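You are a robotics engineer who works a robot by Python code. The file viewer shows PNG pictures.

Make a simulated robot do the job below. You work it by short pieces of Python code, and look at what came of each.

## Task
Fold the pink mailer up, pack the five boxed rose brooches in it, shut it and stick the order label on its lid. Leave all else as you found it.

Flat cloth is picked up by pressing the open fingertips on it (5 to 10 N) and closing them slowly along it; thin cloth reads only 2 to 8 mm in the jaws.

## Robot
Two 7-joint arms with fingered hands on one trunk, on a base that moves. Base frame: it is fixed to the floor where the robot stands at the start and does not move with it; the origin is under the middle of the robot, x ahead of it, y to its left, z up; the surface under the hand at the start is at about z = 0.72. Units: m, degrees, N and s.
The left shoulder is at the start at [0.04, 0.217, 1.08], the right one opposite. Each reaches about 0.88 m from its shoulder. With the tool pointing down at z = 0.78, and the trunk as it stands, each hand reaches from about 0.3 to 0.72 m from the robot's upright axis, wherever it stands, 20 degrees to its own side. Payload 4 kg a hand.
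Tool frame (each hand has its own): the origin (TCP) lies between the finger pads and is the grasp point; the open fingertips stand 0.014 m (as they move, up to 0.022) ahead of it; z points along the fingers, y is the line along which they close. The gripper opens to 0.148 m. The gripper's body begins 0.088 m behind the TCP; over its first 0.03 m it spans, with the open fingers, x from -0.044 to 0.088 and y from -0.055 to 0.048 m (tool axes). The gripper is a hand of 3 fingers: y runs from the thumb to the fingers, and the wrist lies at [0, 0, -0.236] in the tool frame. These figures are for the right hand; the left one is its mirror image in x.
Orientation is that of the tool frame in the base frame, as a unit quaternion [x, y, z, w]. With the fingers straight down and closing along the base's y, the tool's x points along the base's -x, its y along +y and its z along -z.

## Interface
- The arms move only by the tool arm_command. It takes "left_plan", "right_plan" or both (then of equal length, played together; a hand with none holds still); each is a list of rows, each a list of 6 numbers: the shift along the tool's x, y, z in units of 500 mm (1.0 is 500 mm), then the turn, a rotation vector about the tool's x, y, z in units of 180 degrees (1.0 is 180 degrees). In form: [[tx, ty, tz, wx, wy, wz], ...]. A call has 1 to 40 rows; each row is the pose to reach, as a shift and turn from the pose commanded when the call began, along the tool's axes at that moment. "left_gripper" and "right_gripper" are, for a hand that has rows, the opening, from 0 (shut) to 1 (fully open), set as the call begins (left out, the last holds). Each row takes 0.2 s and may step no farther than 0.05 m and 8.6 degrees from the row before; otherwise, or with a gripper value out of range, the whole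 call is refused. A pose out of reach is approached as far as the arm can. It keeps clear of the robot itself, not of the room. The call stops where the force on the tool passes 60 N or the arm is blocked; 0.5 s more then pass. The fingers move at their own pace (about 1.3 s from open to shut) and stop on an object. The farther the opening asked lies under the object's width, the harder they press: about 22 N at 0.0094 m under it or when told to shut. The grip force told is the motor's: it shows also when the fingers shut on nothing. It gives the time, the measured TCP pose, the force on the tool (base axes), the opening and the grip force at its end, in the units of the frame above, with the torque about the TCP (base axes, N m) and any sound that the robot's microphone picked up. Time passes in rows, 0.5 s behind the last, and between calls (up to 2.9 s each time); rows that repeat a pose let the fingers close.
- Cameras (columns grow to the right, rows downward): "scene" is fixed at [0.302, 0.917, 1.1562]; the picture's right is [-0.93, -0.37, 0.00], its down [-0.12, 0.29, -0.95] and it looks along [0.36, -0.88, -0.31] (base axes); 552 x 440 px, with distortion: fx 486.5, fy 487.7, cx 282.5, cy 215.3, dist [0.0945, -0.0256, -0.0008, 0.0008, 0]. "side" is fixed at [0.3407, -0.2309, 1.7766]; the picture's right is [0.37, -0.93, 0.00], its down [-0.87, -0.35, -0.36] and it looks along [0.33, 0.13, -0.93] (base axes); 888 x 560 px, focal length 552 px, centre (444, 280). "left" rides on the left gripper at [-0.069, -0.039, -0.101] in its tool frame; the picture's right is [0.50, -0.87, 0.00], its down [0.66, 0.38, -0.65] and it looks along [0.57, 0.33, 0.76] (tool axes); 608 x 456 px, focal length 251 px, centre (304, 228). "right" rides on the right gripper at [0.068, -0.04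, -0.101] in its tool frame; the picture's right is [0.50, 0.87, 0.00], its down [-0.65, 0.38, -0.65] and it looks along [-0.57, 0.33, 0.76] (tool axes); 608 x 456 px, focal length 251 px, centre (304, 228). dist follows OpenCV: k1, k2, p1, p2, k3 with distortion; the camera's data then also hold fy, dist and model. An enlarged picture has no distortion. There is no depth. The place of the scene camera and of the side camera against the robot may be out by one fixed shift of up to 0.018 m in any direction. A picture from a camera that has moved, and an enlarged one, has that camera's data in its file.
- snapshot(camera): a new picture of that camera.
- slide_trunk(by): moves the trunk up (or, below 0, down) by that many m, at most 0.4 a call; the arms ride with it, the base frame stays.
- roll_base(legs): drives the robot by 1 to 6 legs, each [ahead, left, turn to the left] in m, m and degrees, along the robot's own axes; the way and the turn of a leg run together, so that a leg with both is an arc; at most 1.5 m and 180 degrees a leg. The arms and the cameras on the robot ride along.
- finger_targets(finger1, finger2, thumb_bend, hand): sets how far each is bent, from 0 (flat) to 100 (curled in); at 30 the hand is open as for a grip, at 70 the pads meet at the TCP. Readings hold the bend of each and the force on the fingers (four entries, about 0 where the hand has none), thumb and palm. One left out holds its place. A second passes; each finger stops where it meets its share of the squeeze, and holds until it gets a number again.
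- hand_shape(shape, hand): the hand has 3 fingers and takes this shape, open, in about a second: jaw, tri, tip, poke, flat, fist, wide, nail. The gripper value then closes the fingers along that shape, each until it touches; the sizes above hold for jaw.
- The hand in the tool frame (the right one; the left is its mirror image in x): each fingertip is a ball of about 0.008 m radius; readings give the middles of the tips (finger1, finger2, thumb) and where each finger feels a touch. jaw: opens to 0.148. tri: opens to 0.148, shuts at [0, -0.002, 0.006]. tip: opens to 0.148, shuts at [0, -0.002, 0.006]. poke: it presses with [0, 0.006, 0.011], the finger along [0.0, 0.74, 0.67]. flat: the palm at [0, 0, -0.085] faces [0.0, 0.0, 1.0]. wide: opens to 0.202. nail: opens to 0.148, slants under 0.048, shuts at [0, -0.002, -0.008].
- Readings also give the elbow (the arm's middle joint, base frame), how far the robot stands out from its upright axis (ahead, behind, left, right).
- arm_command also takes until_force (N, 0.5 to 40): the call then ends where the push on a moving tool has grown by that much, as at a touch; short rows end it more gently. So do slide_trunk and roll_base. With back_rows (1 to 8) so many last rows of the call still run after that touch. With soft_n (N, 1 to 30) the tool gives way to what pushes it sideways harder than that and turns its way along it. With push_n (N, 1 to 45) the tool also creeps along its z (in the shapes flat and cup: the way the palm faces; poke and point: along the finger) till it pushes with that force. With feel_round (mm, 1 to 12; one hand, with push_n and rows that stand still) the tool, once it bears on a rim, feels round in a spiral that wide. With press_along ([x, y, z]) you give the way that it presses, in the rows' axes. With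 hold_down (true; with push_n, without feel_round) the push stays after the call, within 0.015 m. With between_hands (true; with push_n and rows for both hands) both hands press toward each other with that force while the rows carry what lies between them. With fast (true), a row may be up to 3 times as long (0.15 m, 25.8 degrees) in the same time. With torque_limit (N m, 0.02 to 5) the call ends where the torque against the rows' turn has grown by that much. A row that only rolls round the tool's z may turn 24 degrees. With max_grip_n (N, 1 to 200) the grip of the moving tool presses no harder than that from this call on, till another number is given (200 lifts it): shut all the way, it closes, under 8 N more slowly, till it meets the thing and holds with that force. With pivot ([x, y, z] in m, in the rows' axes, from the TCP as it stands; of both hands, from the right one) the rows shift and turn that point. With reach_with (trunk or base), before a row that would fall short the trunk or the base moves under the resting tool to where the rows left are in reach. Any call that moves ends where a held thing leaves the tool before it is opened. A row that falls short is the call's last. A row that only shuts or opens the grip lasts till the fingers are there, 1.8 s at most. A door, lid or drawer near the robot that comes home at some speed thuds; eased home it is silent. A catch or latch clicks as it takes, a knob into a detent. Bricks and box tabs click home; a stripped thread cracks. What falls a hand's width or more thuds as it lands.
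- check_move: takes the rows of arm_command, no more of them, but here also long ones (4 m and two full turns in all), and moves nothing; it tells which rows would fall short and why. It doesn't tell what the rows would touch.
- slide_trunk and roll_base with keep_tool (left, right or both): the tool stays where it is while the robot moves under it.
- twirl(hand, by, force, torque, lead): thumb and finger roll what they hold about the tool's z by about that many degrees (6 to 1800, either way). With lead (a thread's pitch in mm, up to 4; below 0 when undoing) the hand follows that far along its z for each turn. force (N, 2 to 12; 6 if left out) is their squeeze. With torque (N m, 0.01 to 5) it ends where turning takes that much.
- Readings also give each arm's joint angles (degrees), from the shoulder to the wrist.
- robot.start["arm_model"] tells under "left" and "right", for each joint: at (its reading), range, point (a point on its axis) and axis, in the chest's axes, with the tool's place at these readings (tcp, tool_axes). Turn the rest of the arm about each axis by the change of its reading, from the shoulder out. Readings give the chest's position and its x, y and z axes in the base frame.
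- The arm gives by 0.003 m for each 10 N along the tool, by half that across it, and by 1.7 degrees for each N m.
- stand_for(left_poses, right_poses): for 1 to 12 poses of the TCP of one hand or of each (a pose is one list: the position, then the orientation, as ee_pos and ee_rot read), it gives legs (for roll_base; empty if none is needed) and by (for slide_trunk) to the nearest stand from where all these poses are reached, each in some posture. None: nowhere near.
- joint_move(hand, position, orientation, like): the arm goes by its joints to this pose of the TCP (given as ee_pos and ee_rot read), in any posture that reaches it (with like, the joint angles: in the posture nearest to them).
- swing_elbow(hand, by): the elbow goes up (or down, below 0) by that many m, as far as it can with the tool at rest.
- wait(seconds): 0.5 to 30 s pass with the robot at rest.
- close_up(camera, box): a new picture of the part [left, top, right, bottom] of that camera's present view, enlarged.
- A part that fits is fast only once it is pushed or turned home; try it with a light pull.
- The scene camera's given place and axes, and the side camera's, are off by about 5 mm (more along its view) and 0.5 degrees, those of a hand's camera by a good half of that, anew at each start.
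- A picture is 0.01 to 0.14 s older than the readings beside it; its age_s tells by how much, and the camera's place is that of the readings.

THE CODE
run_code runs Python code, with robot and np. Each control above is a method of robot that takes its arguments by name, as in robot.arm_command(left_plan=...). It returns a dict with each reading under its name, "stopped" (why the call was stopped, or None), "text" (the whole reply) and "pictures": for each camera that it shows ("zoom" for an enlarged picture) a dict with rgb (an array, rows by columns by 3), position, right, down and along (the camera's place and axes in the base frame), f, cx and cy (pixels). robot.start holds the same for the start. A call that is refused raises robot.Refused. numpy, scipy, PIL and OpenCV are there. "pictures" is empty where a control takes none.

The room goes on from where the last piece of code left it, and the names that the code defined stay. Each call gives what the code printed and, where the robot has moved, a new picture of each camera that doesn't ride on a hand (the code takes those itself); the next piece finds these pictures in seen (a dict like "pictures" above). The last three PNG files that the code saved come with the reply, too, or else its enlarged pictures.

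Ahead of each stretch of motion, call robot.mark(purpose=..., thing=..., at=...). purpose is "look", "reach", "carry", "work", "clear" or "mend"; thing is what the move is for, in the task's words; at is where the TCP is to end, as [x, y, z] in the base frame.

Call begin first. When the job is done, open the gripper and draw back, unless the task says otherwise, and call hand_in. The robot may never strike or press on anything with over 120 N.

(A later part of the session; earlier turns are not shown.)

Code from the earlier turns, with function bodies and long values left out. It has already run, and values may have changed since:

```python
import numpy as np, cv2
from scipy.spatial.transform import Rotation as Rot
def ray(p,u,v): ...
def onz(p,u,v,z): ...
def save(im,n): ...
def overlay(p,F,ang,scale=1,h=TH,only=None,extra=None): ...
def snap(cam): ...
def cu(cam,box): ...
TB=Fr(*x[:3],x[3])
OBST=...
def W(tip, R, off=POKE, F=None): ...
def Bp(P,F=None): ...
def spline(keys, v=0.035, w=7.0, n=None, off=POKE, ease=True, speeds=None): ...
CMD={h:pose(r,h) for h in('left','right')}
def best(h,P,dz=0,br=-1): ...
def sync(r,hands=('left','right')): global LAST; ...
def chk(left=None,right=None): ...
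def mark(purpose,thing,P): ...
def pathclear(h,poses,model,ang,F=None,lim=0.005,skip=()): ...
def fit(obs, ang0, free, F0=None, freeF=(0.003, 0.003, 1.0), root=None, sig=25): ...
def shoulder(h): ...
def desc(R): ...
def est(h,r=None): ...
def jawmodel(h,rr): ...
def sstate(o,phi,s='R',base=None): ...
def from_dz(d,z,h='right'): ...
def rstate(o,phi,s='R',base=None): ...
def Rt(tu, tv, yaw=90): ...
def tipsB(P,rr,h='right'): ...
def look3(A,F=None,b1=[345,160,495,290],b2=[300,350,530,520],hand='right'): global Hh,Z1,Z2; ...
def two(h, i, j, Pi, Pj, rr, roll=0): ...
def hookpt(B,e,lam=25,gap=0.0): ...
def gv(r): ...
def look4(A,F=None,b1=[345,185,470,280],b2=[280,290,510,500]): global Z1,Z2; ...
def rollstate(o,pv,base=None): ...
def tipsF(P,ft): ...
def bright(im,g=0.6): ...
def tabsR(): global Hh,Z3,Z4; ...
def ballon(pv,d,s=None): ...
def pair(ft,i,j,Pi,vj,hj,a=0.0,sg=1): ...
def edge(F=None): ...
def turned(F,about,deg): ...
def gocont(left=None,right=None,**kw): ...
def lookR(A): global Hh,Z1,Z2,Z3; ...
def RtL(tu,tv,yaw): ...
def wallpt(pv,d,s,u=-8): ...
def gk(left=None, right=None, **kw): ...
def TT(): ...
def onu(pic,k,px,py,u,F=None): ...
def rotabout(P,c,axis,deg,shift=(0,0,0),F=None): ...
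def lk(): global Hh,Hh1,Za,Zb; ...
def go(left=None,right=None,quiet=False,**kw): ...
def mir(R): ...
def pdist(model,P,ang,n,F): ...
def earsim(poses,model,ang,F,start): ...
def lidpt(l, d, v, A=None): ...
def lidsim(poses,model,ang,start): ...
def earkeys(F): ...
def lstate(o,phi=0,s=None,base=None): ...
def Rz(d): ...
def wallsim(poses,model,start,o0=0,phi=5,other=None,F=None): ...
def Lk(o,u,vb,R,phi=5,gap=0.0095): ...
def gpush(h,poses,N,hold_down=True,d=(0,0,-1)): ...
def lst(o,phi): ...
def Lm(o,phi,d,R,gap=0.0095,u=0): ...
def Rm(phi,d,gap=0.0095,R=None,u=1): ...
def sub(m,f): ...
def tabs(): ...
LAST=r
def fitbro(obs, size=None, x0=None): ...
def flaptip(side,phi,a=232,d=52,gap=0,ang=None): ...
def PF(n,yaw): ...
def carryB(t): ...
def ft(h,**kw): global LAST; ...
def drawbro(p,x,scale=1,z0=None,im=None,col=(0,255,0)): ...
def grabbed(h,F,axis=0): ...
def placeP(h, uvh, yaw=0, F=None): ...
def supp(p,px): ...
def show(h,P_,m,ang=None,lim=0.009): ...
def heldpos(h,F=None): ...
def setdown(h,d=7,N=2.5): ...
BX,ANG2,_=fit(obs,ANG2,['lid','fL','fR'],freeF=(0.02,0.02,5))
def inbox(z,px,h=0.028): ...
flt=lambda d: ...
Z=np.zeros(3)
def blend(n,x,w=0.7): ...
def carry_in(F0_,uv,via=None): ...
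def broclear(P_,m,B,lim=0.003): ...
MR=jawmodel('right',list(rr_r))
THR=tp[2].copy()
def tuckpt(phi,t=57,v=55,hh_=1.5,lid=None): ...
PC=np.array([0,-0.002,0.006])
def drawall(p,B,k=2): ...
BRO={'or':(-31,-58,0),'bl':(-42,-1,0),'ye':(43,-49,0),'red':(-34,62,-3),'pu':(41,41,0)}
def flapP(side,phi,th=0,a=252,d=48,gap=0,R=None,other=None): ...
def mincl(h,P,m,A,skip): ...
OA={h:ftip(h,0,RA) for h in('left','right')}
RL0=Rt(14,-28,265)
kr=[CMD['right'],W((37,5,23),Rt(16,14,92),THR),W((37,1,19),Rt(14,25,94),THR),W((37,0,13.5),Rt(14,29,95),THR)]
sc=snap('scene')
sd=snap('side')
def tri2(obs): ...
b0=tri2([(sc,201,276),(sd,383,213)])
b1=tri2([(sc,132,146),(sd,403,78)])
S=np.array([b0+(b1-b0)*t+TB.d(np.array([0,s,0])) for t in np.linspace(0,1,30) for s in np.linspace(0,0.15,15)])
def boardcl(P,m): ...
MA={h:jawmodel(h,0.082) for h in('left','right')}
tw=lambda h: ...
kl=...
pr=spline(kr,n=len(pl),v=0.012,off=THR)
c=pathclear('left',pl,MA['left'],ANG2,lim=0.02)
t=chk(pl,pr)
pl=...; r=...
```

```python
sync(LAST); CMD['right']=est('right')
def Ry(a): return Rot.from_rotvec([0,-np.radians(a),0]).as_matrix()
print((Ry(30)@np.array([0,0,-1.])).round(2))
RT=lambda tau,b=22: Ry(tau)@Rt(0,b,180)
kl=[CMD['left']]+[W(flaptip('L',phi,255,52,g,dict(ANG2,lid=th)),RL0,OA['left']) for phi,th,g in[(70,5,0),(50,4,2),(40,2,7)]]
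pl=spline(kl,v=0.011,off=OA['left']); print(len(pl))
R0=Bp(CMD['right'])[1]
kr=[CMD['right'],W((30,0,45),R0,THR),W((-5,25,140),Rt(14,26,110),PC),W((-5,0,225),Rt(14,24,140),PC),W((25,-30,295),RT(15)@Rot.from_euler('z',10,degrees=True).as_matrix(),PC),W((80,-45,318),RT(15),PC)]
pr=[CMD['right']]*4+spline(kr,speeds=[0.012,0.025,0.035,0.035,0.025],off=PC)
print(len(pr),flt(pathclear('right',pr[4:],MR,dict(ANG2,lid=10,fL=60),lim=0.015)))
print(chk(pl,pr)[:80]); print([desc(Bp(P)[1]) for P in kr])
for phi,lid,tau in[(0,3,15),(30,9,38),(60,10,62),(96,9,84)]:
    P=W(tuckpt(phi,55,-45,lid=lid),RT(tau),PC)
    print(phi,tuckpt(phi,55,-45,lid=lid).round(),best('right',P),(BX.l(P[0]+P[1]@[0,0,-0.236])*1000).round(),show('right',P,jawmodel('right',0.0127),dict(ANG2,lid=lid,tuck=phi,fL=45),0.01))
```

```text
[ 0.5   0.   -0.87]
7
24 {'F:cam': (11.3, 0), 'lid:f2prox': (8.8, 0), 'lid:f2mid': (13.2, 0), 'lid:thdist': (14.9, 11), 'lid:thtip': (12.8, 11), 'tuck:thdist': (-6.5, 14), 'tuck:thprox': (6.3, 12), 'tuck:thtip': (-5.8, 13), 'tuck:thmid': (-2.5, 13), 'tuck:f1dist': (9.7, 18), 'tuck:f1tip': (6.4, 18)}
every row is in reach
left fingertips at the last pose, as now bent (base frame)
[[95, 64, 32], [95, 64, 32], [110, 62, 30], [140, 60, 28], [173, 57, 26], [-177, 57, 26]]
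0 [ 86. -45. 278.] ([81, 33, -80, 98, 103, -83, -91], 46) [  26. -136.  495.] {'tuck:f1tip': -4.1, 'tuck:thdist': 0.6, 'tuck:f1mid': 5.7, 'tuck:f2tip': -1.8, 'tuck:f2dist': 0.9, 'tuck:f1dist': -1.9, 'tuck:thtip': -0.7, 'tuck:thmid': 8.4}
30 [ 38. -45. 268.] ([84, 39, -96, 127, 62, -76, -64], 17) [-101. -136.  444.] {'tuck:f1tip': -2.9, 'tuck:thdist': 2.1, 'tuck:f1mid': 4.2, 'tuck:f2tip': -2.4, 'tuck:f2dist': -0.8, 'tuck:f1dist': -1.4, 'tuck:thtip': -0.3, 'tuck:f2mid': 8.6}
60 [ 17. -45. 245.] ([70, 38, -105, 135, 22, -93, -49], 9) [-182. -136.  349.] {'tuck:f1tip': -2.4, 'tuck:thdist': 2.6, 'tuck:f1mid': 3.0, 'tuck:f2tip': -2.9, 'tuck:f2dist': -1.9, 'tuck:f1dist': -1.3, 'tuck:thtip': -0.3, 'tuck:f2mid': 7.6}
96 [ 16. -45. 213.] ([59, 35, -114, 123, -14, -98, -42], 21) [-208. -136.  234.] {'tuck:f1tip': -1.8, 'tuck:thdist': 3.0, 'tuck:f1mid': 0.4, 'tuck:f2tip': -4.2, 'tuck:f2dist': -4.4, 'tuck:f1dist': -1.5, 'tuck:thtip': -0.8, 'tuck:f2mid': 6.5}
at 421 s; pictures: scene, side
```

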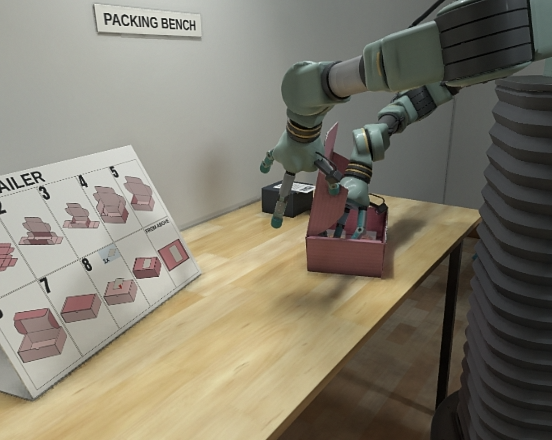

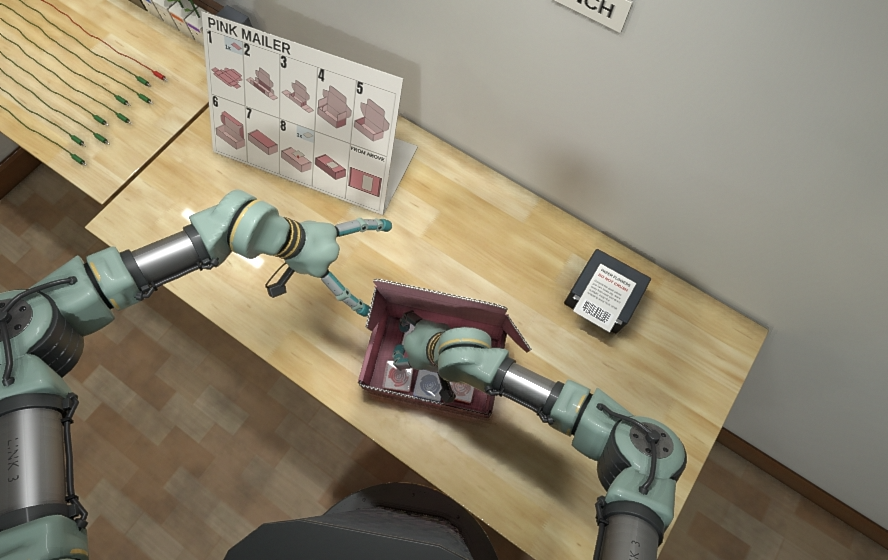

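```python
RT=lambda tau,b=27: Ry(tau)@Rt(0,b,180)
kr=[CMD['right'],W((30,0,45),R0,THR),W((-10,25,140),Rt(14,27,108),PC),W((-25,0,235),Rt(14,27,132),PC),W((0,-28,312),Rt(14,27,160),PC),W((76,-45,320),RT(13),PC)]
pr=[CMD['right']]*4+spline(kr,speeds=[0.012,0.027,0.037,0.037,0.028],off=PC)
c=flt(pathclear('right',pr[4:],MR,dict(ANG2,lid=10,fL=60),lim=0.015)); print(len(pr),c)
t=chk(pl,pr); print(t[:50])
if min(v[0] for v in c.values())>5 and t.startswith('every'):
    mark('reach','tuck of the pink mailer',pr[-1])
    r=gk(pl,pr); TT()
    z=cu('side',[300,200,560,420]); save(overlay(z,BX,dict(ANG2,fL=42),1.5,only=('fL','lid','fR','F','tuck')),'a.png')
    p=snap('right'); save(overlay(p,BX,dict(ANG2,fL=42),2,only=('fL','lid','fR','F','tuck')),'b.png')
    z2=cu('scene',[230,80,450,290]); save(overlay(z2,BX,dict(ANG2,fL=42),2,only=('fL','lid','oL','tuck')),'c.png')
```

```text
23 {'F:cam': (11.2, 0), 'lid:f2prox': (8.6, 0), 'lid:f2mid': (13.0, 0), 'tuck:thtip': (10.6, 13), 'tuck:thdist': (15.0, 13), 'tuck:f1dist': (13.1, 18), 'tuck:f1tip': (10.6, 17)}
every row is in reach
left fingertips at the last 
t 426.2 stopped: None chest z 1.2268
  left thumb [151.2 268.1 146.8] tcp [138.6 197.8 188.3] F [ 0.  -0.4  0. ] ff [0.0, 0.0, 0.0, 0.0, 0.0, 0.0] q [80, 37, -94, 71, -91, 62, 91] w 0.1475 err 1.5 0.4
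  right thumb [131.9 -52.7 328.2] tcp [ 74.2 -54.8 321.3] F [ 0.3 -0.2  0.2] ff [0.0, 0.0, 0.1, 0.1, 0.1, 0.0] q [88, 38, -84, 100, 112, -77, -95] w 0.057 err 8.0 1.2
  > left joints allow a turn about the tool's z of: [260.0, -80.0]
  > right joints allow a turn about the tool's z of: [310.0, -80.0]
left [[65.5, 159.3, 182.5], [202.2, 158.7, 219.8], [151.2, 268.1, 146.8]] [30.0, 30.0, 30.0]
right [[65.3, -68.3, 305.0], [63.1, -34.3, 323.1], [131.9, -52.7, 328.2]] [62.0, 62.0, 45.0]
at 426 s; pictures: scene, side, a.png, b.png, c.png
```

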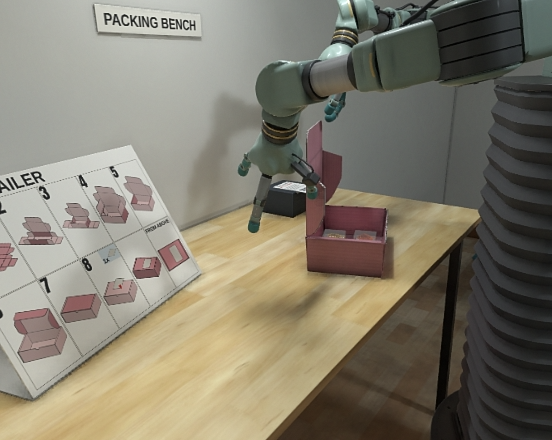

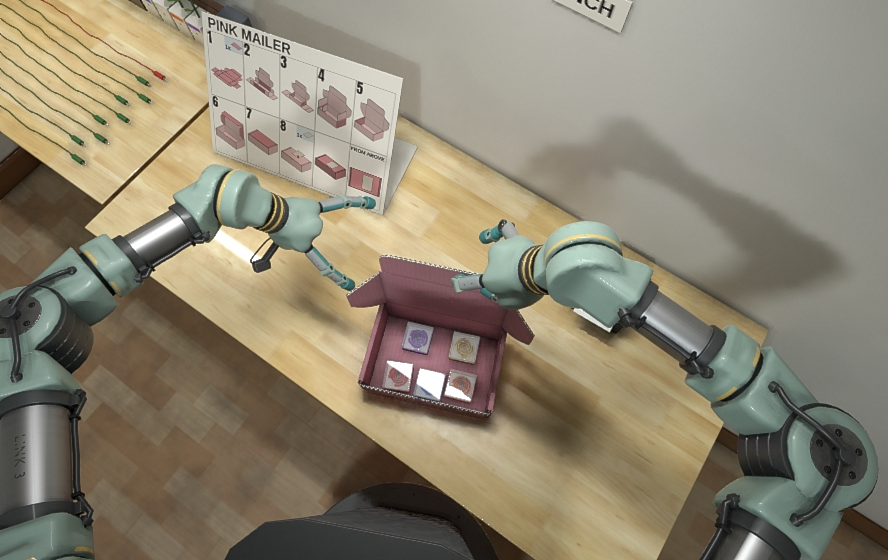

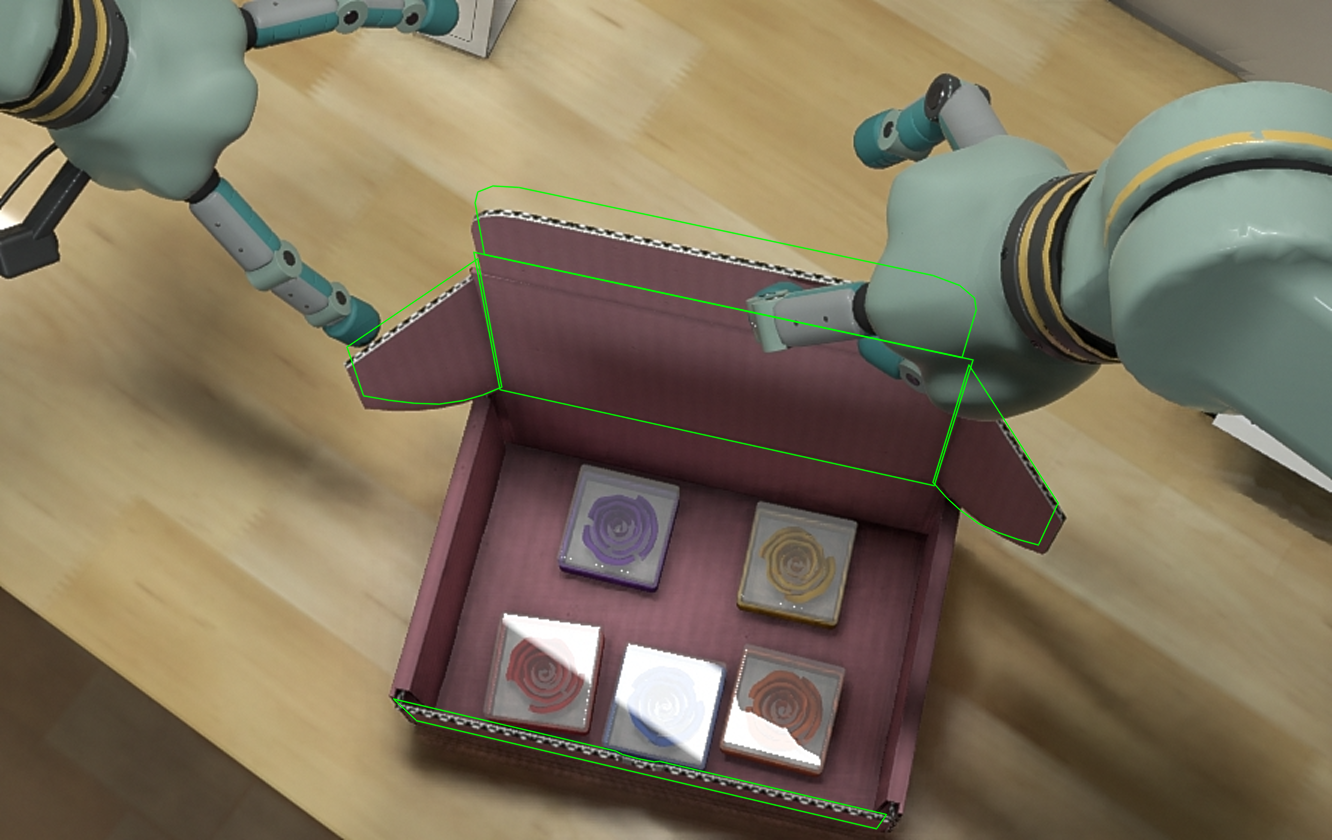

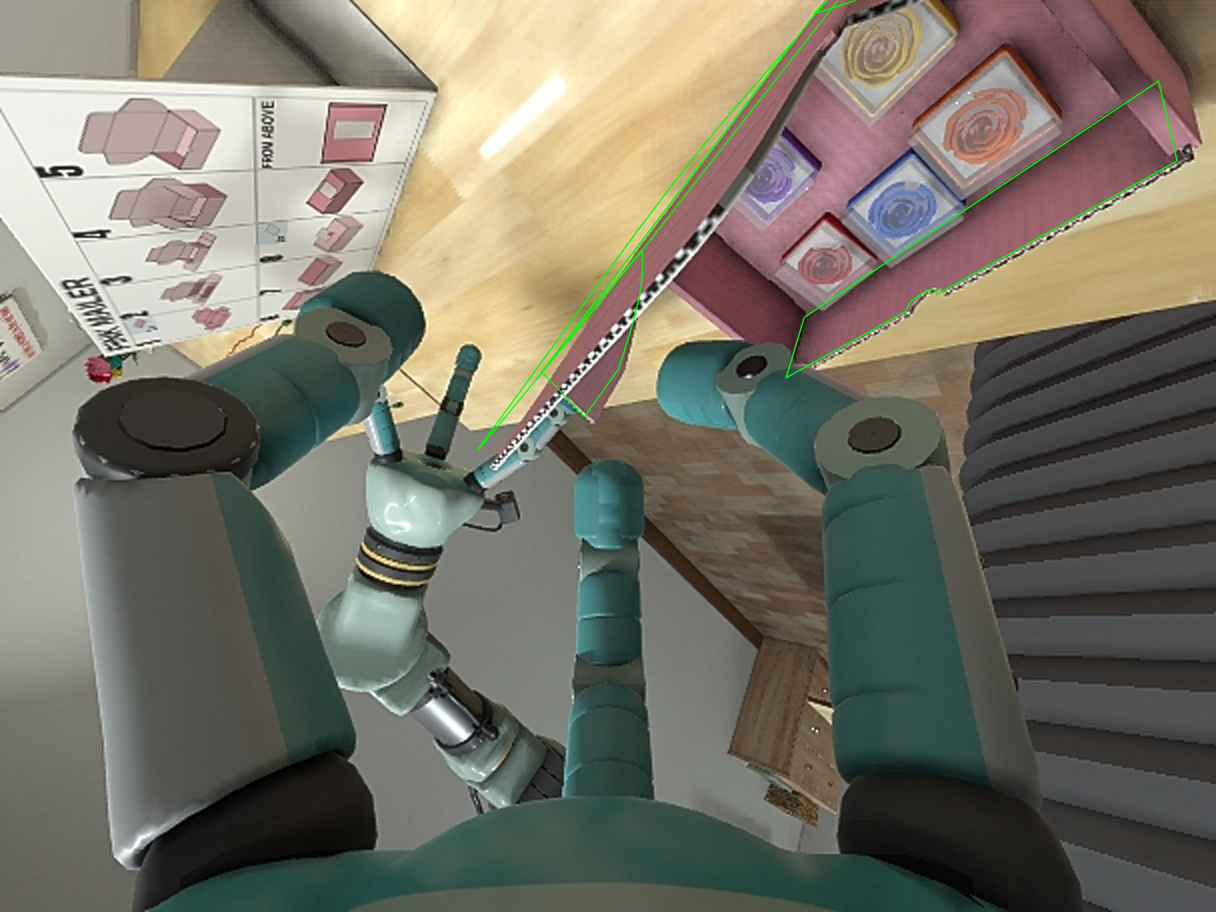

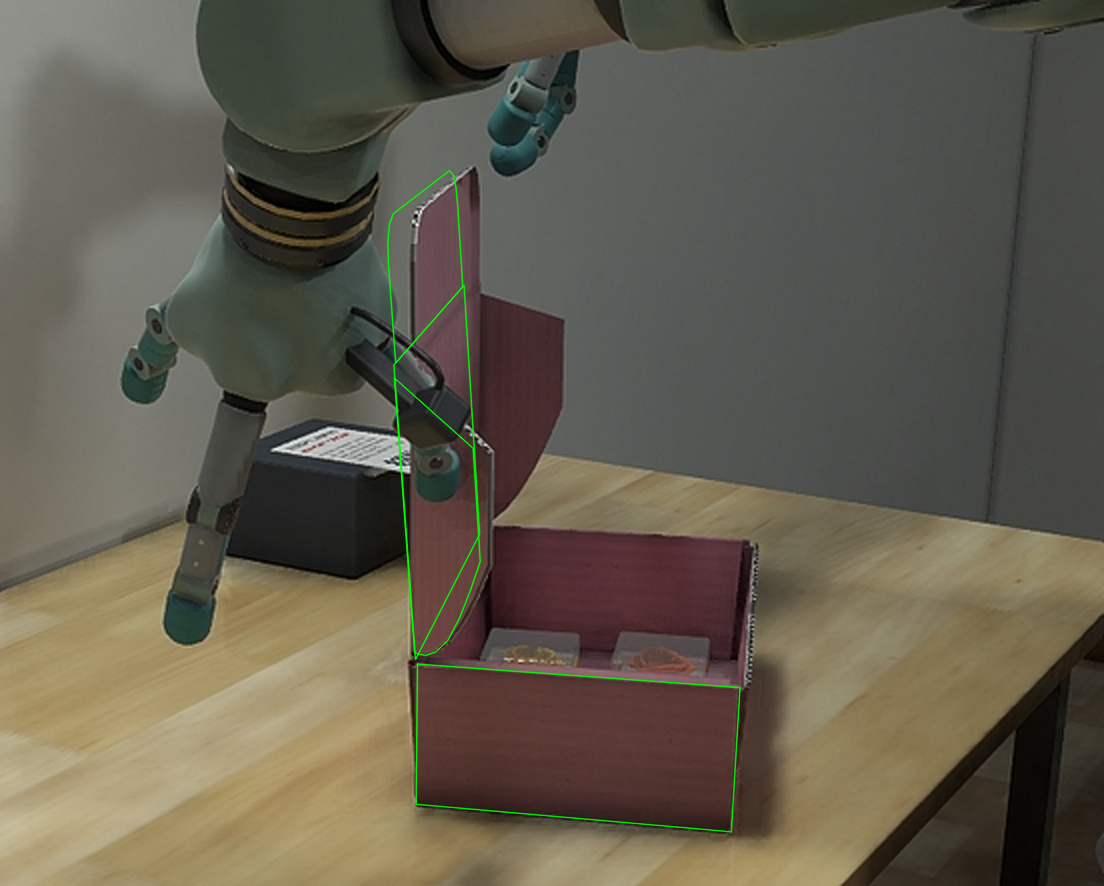

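```python
obs=[(z,1.5,'lid',298.5,108.7,1.5,473,271),(z,1.5,'fL',268.7,174,1.5,348,366),(z,1.5,'fR',268.7,-174,1.5,1063,517),(z,1.5,'F',-150.6,117,1.5,395,697),(z,1.5,'F',-150.6,-117,1.5,887,816),(z,1.5,'tuck',366.5,84,1.5,492,212),(z2,2,'fL',268.7,174,1.5,492,451)]
F_,A_,_=fit(obs,dict(ANG2,fL=42,lid=3),['lid','fL','fR','tuck'])
p=snap('right'); save(overlay(p,BX,A_,2,h=0.0015,only=('fL','lid','fR','F','tuck')),'b.png')
```

```text
shift [ 1.5 -0.6  0. ] turn -0.23 {'B': 85.7, 'lid': 3.9, 'fR': 39.3, 'F': 87.5, 'eFR': 90.0, 'eBR': 90.0, 'eFL': 90.0, 'eBL': 90.0, 'oR': 90.0, 'sR': 82.0, 'iR': 98.0, 'oL': 90.0, 'sL': 80.0, 'iL': 100.0, 'fL': 45.2, 'tuck': -0.7} res mm [-0.7, -1.4, -0.2, 0.6, 0.1, 0.1, -0.2, 0.5, -0.0, -0.2, 8.6, 0.3, -0.3, 1.4]
at 426 s; pictures: b.png
```

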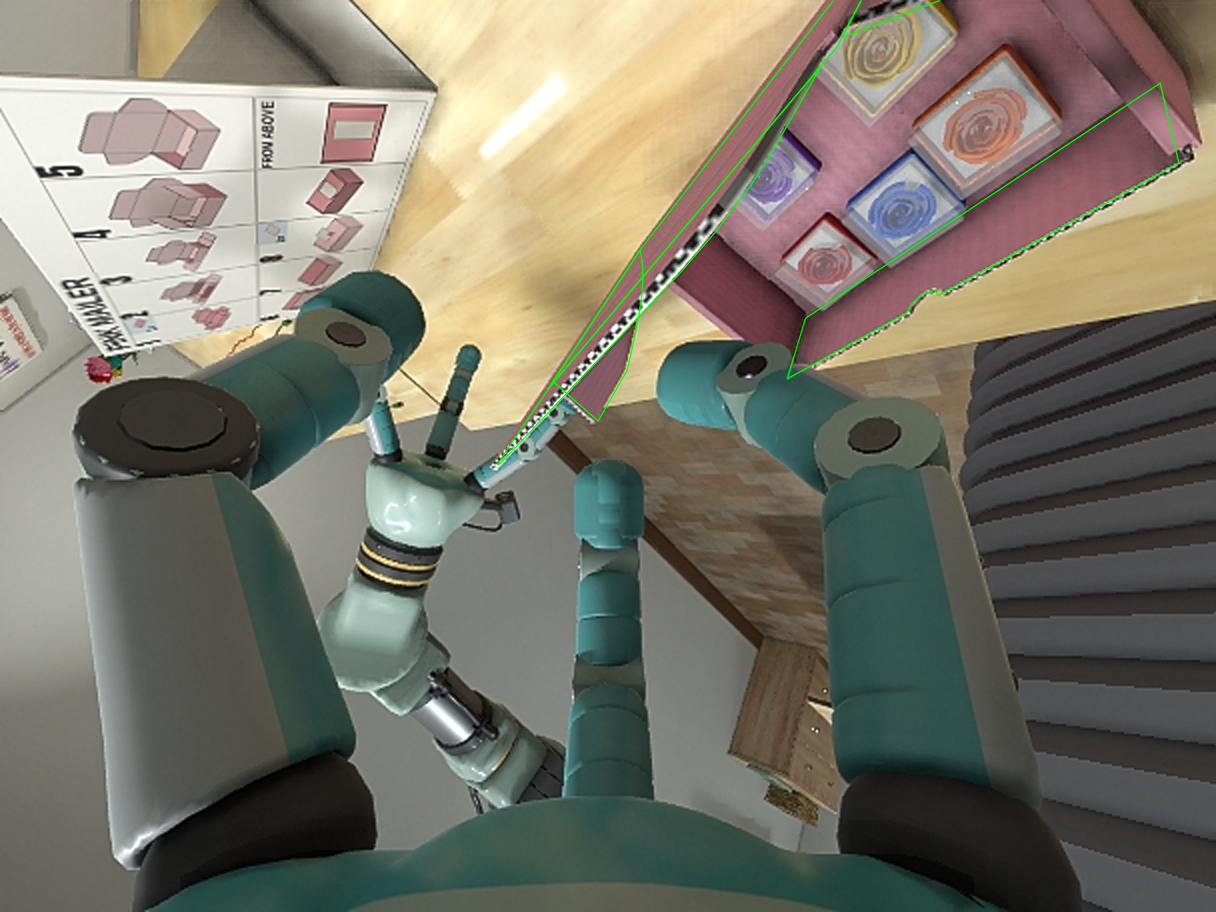

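```python
ANG2=A_; sync(LAST)
Pg=W(tuckpt(-0.7,52,-47),RT(12),PC)
pr=spline([CMD['right'],W(tuckpt(-0.7,78,-50)+[-3,0,0],RT(12),PC),W(tuckpt(-0.7,52,-47)+[-1.5,0,0],RT(12),PC)],v=0.014,off=PC)
print(len(pr),flt(pathclear('right',pr,jawmodel('right',0.0265),ANG2,lim=0.008)))
mark('reach','tuck of the pink mailer',Pg)
r=gk(right=pr,right_gripper=0.25); TT()
if not r['stopped']:
    r=gk(right=[Pg]*2,right_gripper=0.0,max_grip_n=9); TT()
p=snap('right'); save(overlay(p,BX,A_,2,h=0.0015,only=('fL','lid','fR','F','tuck')),'b.png')
```

```text
5 {'tuck:f1dist': (4.9, 4), 'tuck:f1tip': (3.0, 4), 'tuck:f2tip': (7.8, 4)}
t 427.6 stopped: None chest z 1.2268
  left thumb [151.2 268.1 146.7] tcp [138.6 197.8 188.2] F [ 0.3  0.3 -0.3] ff [0.1, 0.1, 0.0, 0.1, 0.0, 0.0] q [80, 37, -94, 71, -91, 62, 91] w 0.1475 err 0.1 0.0
  right thumb [107.9 -46.6 279.8] tcp [ 80.5 -49.5 279.7] F [ 0.7 -0.4  0.2] ff [0.1, 0.0, 0.1, 0.0, 0.1, 0.1] q [84, 36, -84, 98, 107, -74, -97] w 0.0383 err 1.4 0.4
  > right joints allow a turn about the tool's z of: [310.0, -80.0]
left [[65.5, 159.3, 182.4], [202.2, 158.7, 219.7], [151.2, 268.1, 146.7]] [30.0, 30.0, 30.0]
right [[70.9, -68.1, 262.1], [66.4, -26.4, 281.3], [107.9, -46.6, 279.8]] [60.0, 60.0, 59.0]
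t 428.6 stopped: None chest z 1.2268
  left thumb [151.  268.3 146.8] tcp [138.6 198.  188.3] F [-0.4 -1.  -0.5] ff [0.0, 0.1, 0.0, 0.0, 0.1, 0.0] q [80, 37, -94, 71, -91, 62, 91] w 0.1475 err 0.2 0.1
  right thumb [101.5 -45.7 276.9] tcp [ 83.8 -48.8 278.6] F [-0.5  0.2 -0.2] ff [0.0, 0.1, 0.1, 0.1, 0.0, 0.1] q [84, 36, -84, 98, 107, -74, -97] w 0.017 err 3.6 0.4
  > right joints allow a turn about the tool's z of: [310.0, -80.0]
left [[65.6, 159.3, 182.5], [202.3, 159.0, 219.8], [151.0, 268.3, 146.8]] [30.0, 30.0, 30.0]
right [[79.3, -58.9, 265.5], [75.7, -33.6, 277.7], [101.5, -45.7, 276.9]] [66.0, 66.0, 65.0]
at 429 s; pictures: scene, side, b.png
```

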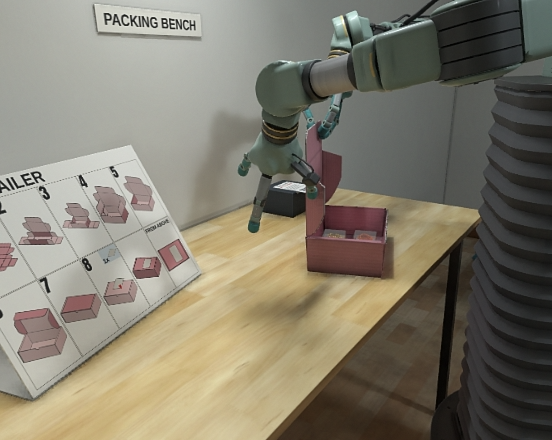

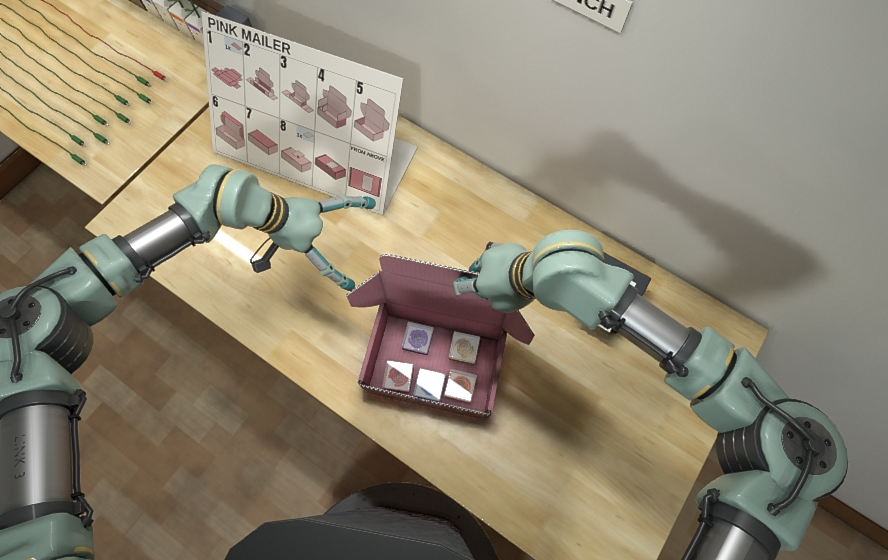

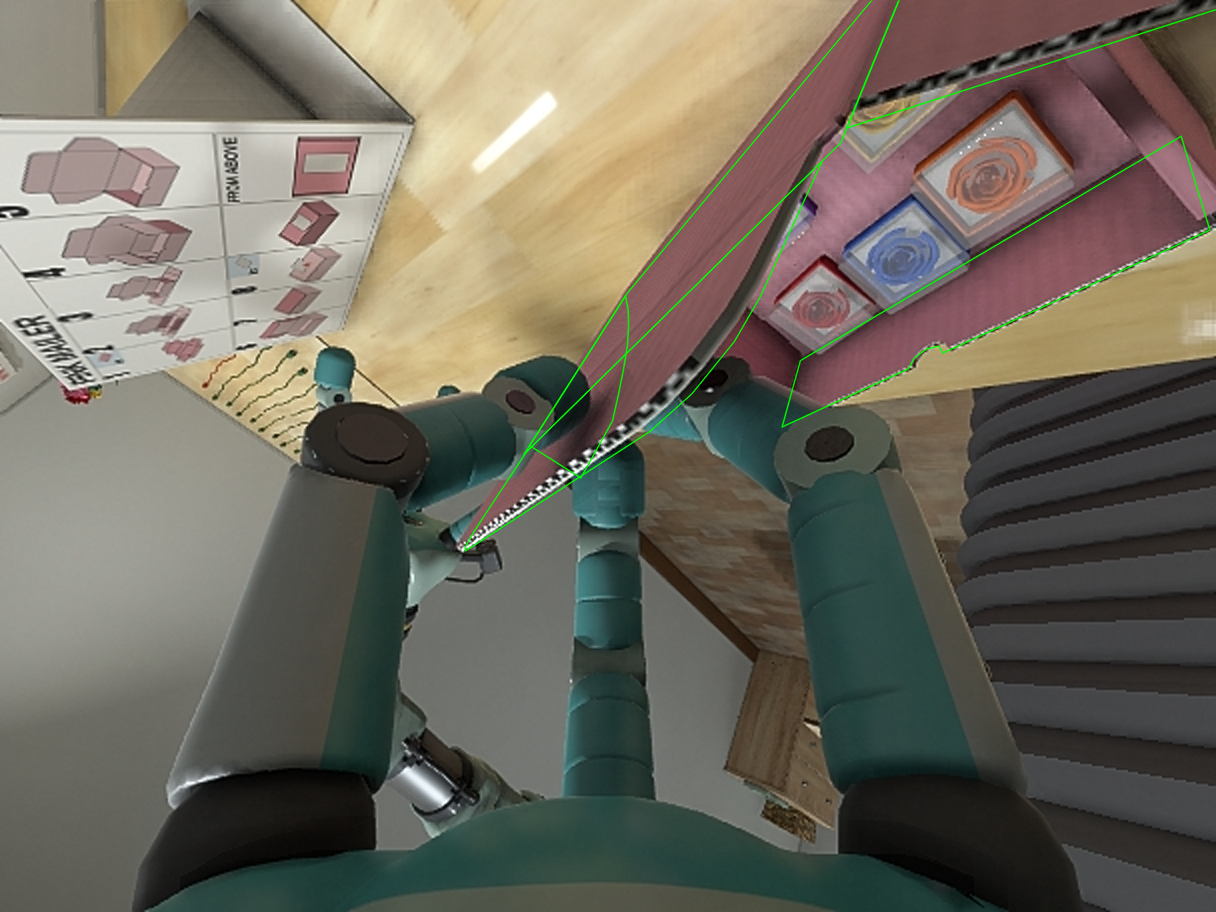

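```python
sync(LAST)
c0=BX.l(CMD['right'][0]+CMD['right'][1]@PC)*1000; t0=52+(c0[2]-tuckpt(-0.7,52,-47)[2]); off0=c0-tuckpt(-0.7,t0,c0[1]); print(c0,t0,off0)
keys=[CMD['right']]+[W(tuckpt(phi,t0,c0[1],lid=lid)+off0*w_,RT(tau),PC) for phi,lid,tau,w_ in[(12,8,26,0.5),(30,11,40,0),(55,12,58,0),(78,12,73,0),(97,11,85,0)]]
pr=[CMD['right']]+spline(keys,v=0.012,w=5.5,off=PC); t=chk(right=pr); print(len(pr),t[:200])
if t.startswith('every'):
    mark('work','tuck of the pink mailer',pr[-1])
    r=gk(right=pr); TT()
    z2=cu('scene',[230,80,450,290]); save(overlay(z2,BX,dict(ANG2,lid=11,tuck=97),2,only=('fL','lid','oL','tuck')),'c.png')
```

```text
[ 86.89081211 -46.10853533 273.81502173] 50.334093397903075 [ 3.09665538e+00  0.00000000e+00 -3.04470625e-04]
17 every row is in reach
right fingertips at the last pose, as now bent (base frame): [[0.581, -0.191, 0.922], [0.568, -0.174, 0.923], [0.577, -0.182, 0.941]]
t 432.8 stopped: None chest z 1.2266
  left thumb [150.6 267.8 145.7] tcp [138.2 197.5 187.2] F [ 0.8  0.5 -0.9] ff [0.1, 0.0, 0.1, 0.1, 0.0, 0.0] q [80, 37, -93, 71, -91, 62, 91] w 0.1475 err 1.3 0.0
  right thumb [ 12.  -46.3 228.7] tcp [  5.2 -49.2 215.9] F [-3.3  0.9  7.4] ff [0.1, 0.0, 0.0, 0.1, 11.6, 0.0] q [43, 41, -93, 124, -27, -74, -61] w 0.0057 err 0.0 0.0
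  > right joints allow a turn about the tool's z of: [290.0, -160.0]
  + right_touch [None, None, [0.0001, -0.0089, 0.0065]]
left [[65.2, 158.8, 181.4], [201.9, 158.4, 218.7], [150.6, 267.8, 145.7]] [30.0, 30.0, 30.0]
right [[11.7, -52.3, 213.6], [6.3, -43.3, 215.0], [12.0, -46.3, 228.7]] [71.0, 71.0, 67.0]
at 433 s; pictures: scene, side, c.png
```

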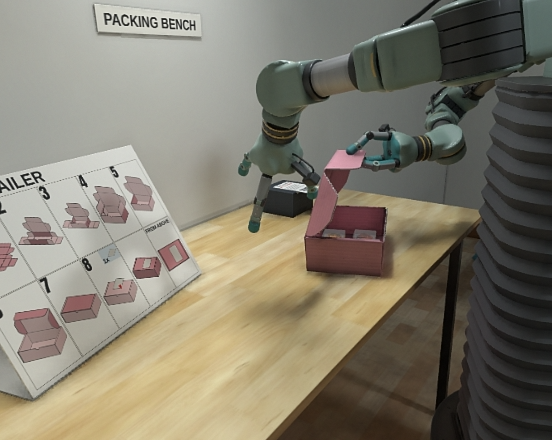

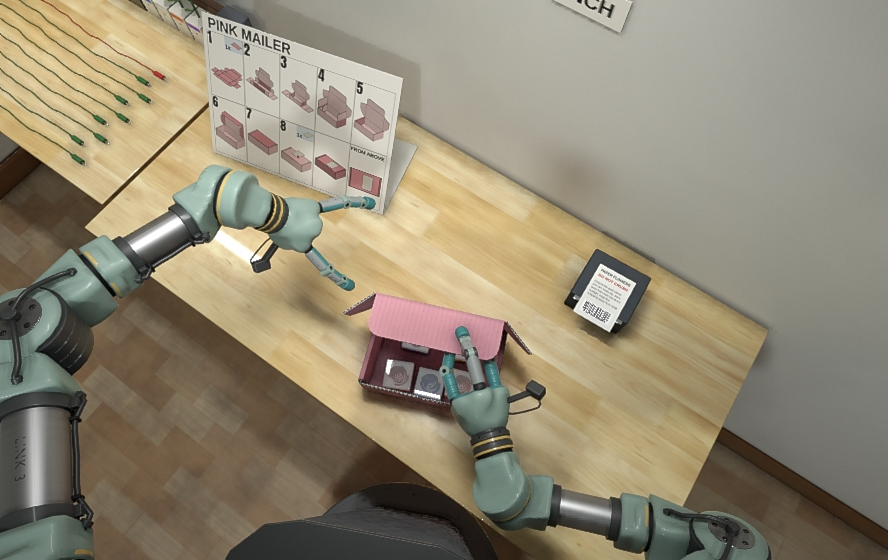

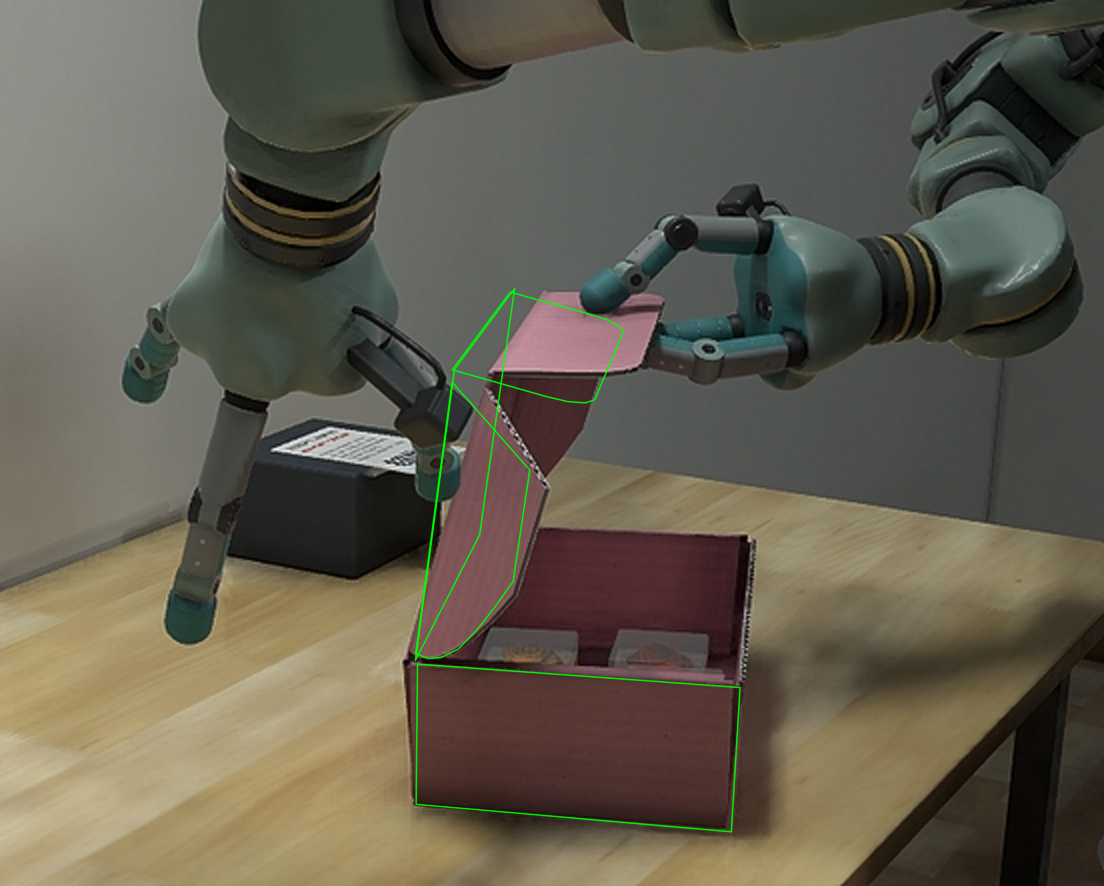

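```python
sync(LAST); TH_=np.array(LAST['right_fingertips'])[2]
keys=[CMD['right'],W((12,-46.3,221.5),RT(93),TH_),W((12.5,-46.3,214.5),RT(101),TH_)]
pr=spline(keys,v=0.006,w=4.5,off=TH_); t=chk(right=pr); print(len(pr),t[:300],(BX.l(pr[-1][0]+pr[-1][1]@[0,0,-0.236])*1000).round())
print(flt(pathclear('right',pr,jawmodel('right',0.009),dict(ANG2,lid=19,tuck=90),lim=0.03)))
if t.startswith('every'):
    mark('work','tuck of the pink mailer',pr[-1])
    r=gk(right=pr); TT()
    z2=cu('scene',[230,80,450,290]); save(overlay(z2,BX,dict(ANG2,lid=19,tuck=93),2,only=('fL','lid','oL','tuck')),'c.png')
```

```text
6 every row is in reach
right fingertips at the last pose, as now bent (base frame): [[0.582, -0.188, 0.913], [0.575, -0.179, 0.913], [0.577, -0.182, 0.928]] [-197. -156.  160.]
{'lid:f1tip': (18.6, 5), 'lid:thdist': (25.1, 4), 'lid:f2tip': (25.6, 5), 'lid:f1dist': (21.6, 5), 'lid:thtip': (21.1, 3), 'tuck:f2prox': (14.9, 0), 'tuck:f1tip': (-9.5, 0), 'tuck:thdist': (-8.2, 5), 'tuck:f1mid': (-7.1, 0), 'tuck:f1prox': (-0.8, 0), 'tuck:f2tip': (-9.5, 0), 'tuck:f2dist': (-9.5, 0), 'tuck:f1dist': (-9.3, 0), 'tuck:thtip': (-9.5, 4), 'tuck:thmid': (1.8, 5), 'tuck:f2mid': (-8.2, 0), 'tuck:thprox': (25.6, 5)}
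t 434.4 stopped: None chest z 1.2266
  left thumb [150.9 267.6 145.6] tcp [138.3 197.3 187.1] F [ 0.1 -0.1  0.4] ff [0.0, 0.1, 0.0, 0.0, 0.0, 0.1] q [80, 37, -93, 71, -91, 62, 91] w 0.1475 err 0.2 0.1
  right thumb [  9.8 -46.5 213.5] tcp [  6.8 -49.4 199.3] F [-2.6 -0.7  6.7] ff [0.0, 0.0, 0.0, 0.1, 12.3, 0.0] q [38, 38, -95, 110, -53, -75, -50] w 0.0056 err 2.8 0.2
  > right joints allow a turn about the tool's z of: [250.0, -160.0]
  + right_touch [None, None, [0.0002, -0.0093, 0.0073]]
left [[65.2, 158.7, 181.3], [201.9, 158.1, 218.6], [150.9, 267.6, 145.6]] [30.0, 30.0, 30.0]
right [[13.7, -52.5, 198.8], [8.8, -43.4, 198.8], [9.8, -46.5, 213.5]] [71.0, 71.0, 67.0]
at 434 s; pictures: scene, side, c.png
```

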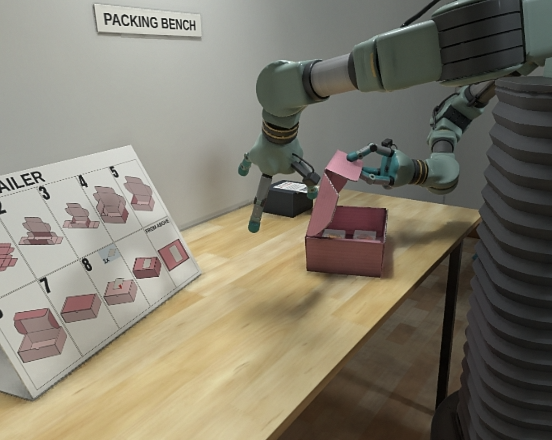

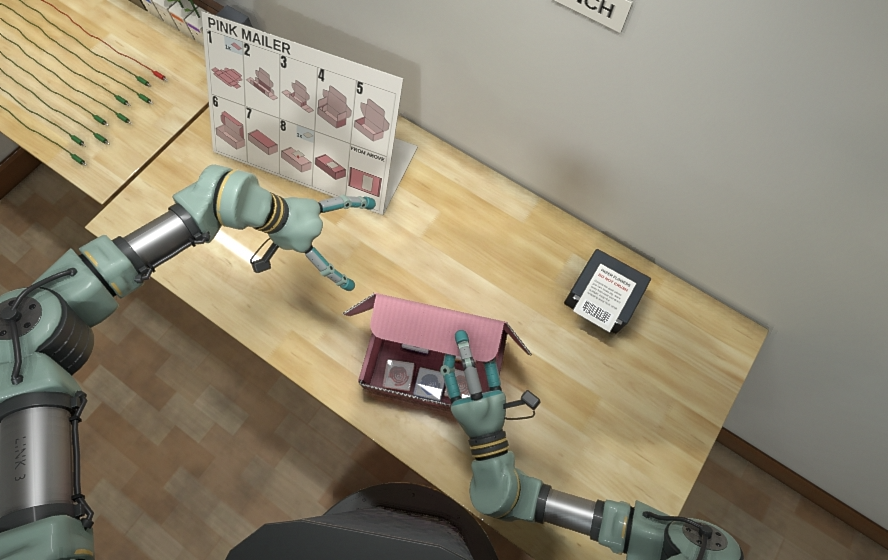

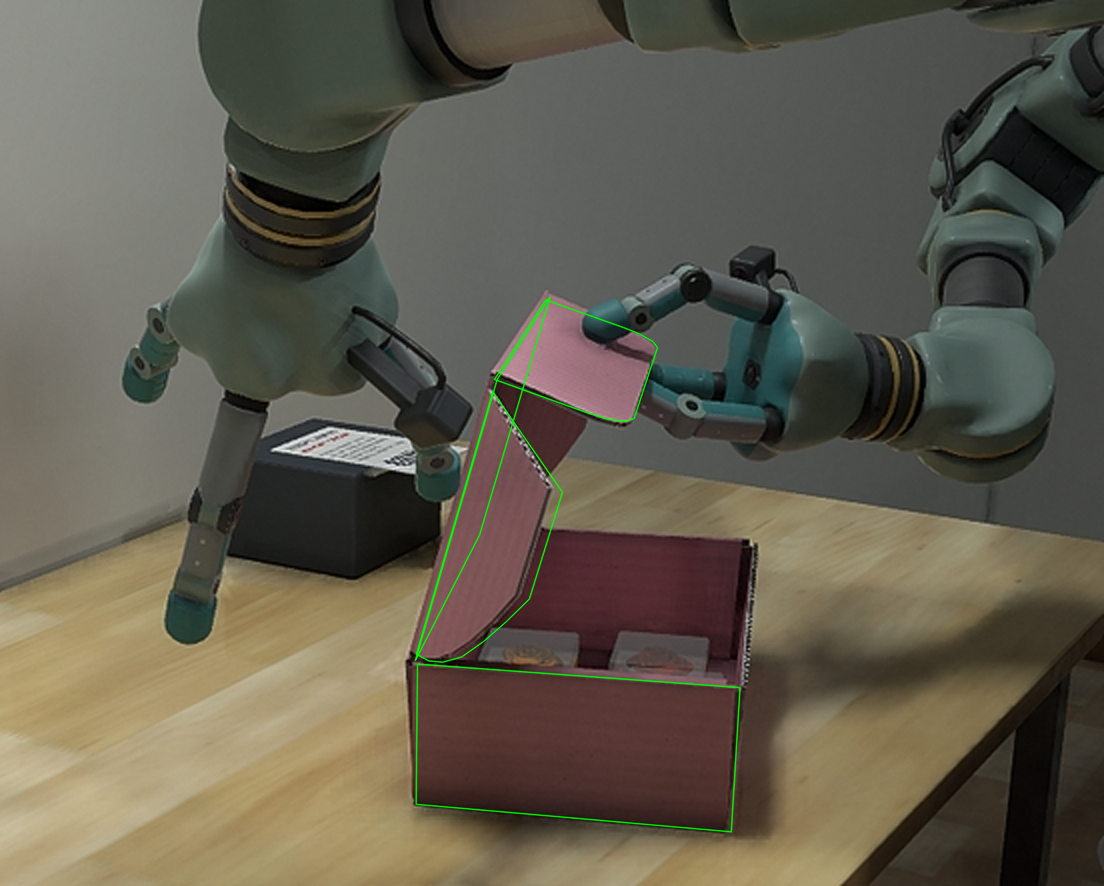

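```python
sync(LAST); CMD['right']=est('right')
RR0=Rt(14,28,95)
AR=dict(ANG2,B=84.5,lid=9,tuck=50,fR=39,fL=42)
kr=[CMD['right'],W((-10,-52,222),RT(88),Z),W((-50,-90,235),RT(72),Z),W((-55,-190,228),Rt(45,30,145),Z),W((25,-240,205),Rt(24,29,112),Z),W(flaptip('R',39,258,42,14,AR),RR0,OA['right'])]
pr=spline(kr,speeds=[0.009,0.022,0.035,0.035,0.028],w=7.2,off=Z); print(len(pr),Z)
for A in(AR,dict(AR,lid=5),dict(AR,lid=14)): print(flt(pathclear('right',pr[3:],MA['right'],A,lim=0.02)))
print(chk(right=pr)[:300]); print(tipsB(pr[-1],0.082))
```

```text
27 [0. 0. 0.]
{'fR:f1dist': (11.0, 22), 'fR:f1tip': (9.0, 21), 'fR:f1mid': (18.4, 22)}
{'fR:f1dist': (4.9, 22), 'fR:f1tip': (3.2, 22), 'fR:f1mid': (12.0, 22)}
{'fR:f1dist': (13.2, 21), 'fR:f1tip': (10.4, 21)}
right hand would fall short: row 9, 10, 11, 12, 13, 14, 15, 16 (row 9: joint 4 at its end (1 is at the shoulder); short by 0.006 m and 3.0 degrees; another posture of the arm reaches the last pose; with reach_with the robot looks for a place from which the rows are in reach)
right fingertips at the 
[[69, -156, 182], [206, -154, 221], [155, -264, 147]]
at 434 s; pictures: scene, side
```

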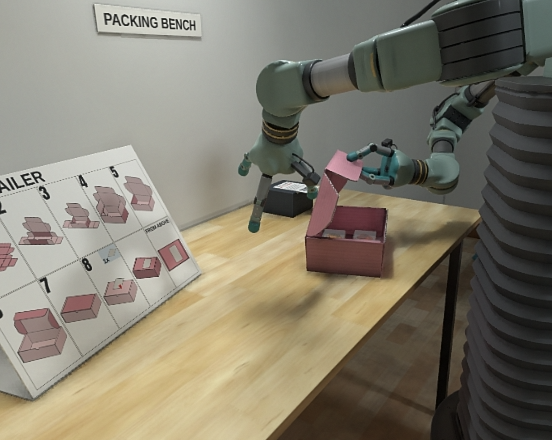

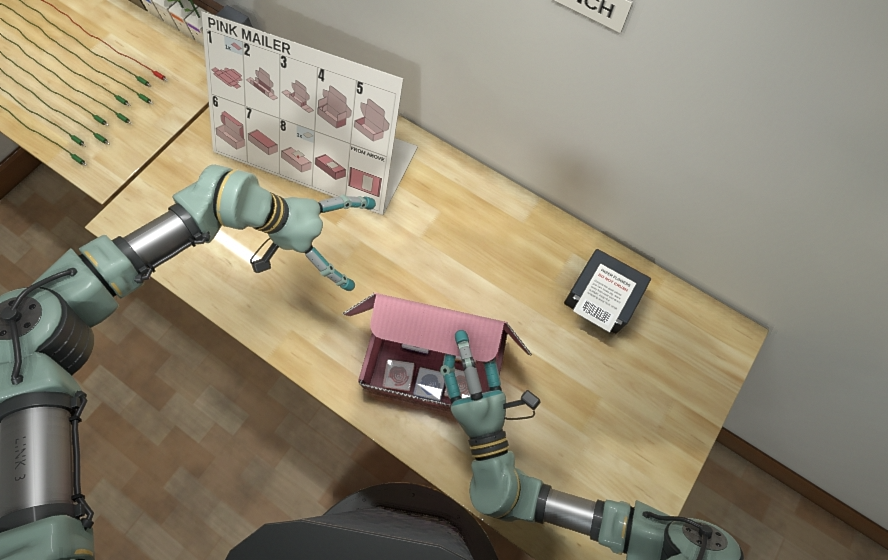

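```python
def wd(h,P): return round(float(np.linalg.norm(P[0]+P[1]@[0,0,-0.236]-shoulder(h))),3)
kr=[CMD['right'],W((-6,-52,220),RT(90),Z),W((-32,-85,222),RT(78,38),Z),W((-28,-175,215),Rt(38,48,142),Z),W((45,-240,200),Rt(19,34,110),Z),W(flaptip('R',39,258,42,15,AR),RR0,OA['right'])]
print([desc(Bp(P)[1]) for P in kr])
pr=spline(kr,speeds=[0.008,0.02,0.035,0.035,0.028],w=7.2,off=Z); print(len(pr),[wd('right',P) for P in pr])
cs=[flt(pathclear('right',pr[3:],MA['right'],A,lim=0.02)) for A in(AR,dict(AR,lid=5),dict(AR,lid=14))]; print(cs)
print(chk(right=pr)[:300])
```

```text
[[-147, 27, 100], [-153, 27, 90], [-149, 39, 81], [142, 52, 61], [110, 61, 39], [95, 63, 31]]
29 [0.423, 0.408, 0.389, 0.372, 0.354, 0.337, 0.33, 0.324, 0.32, 0.317, 0.315, 0.316, 0.317, 0.321, 0.326, 0.333, 0.341, 0.351, 0.354, 0.363, 0.379, 0.4, 0.424, 0.449, 0.468, 0.489, 0.513, 0.534, 0.544]
[{'fR:f1dist': (12.8, 24), 'fR:f1tip': (10.8, 24)}, {'fR:f1dist': (6.7, 24), 'fR:f1tip': (5.0, 24), 'fR:f1mid': (14.1, 24)}, {'fR:f1dist': (16.3, 0), 'fR:f1tip': (13.3, 0)}]
every row is in reach
right fingertips at the last pose, as now bent (base frame): [[0.724, -0.307, 0.899], [0.735, -0.305, 0.901], [0.735, -0.319, 0.892]]
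at 434 s; pictures: scene, side
```

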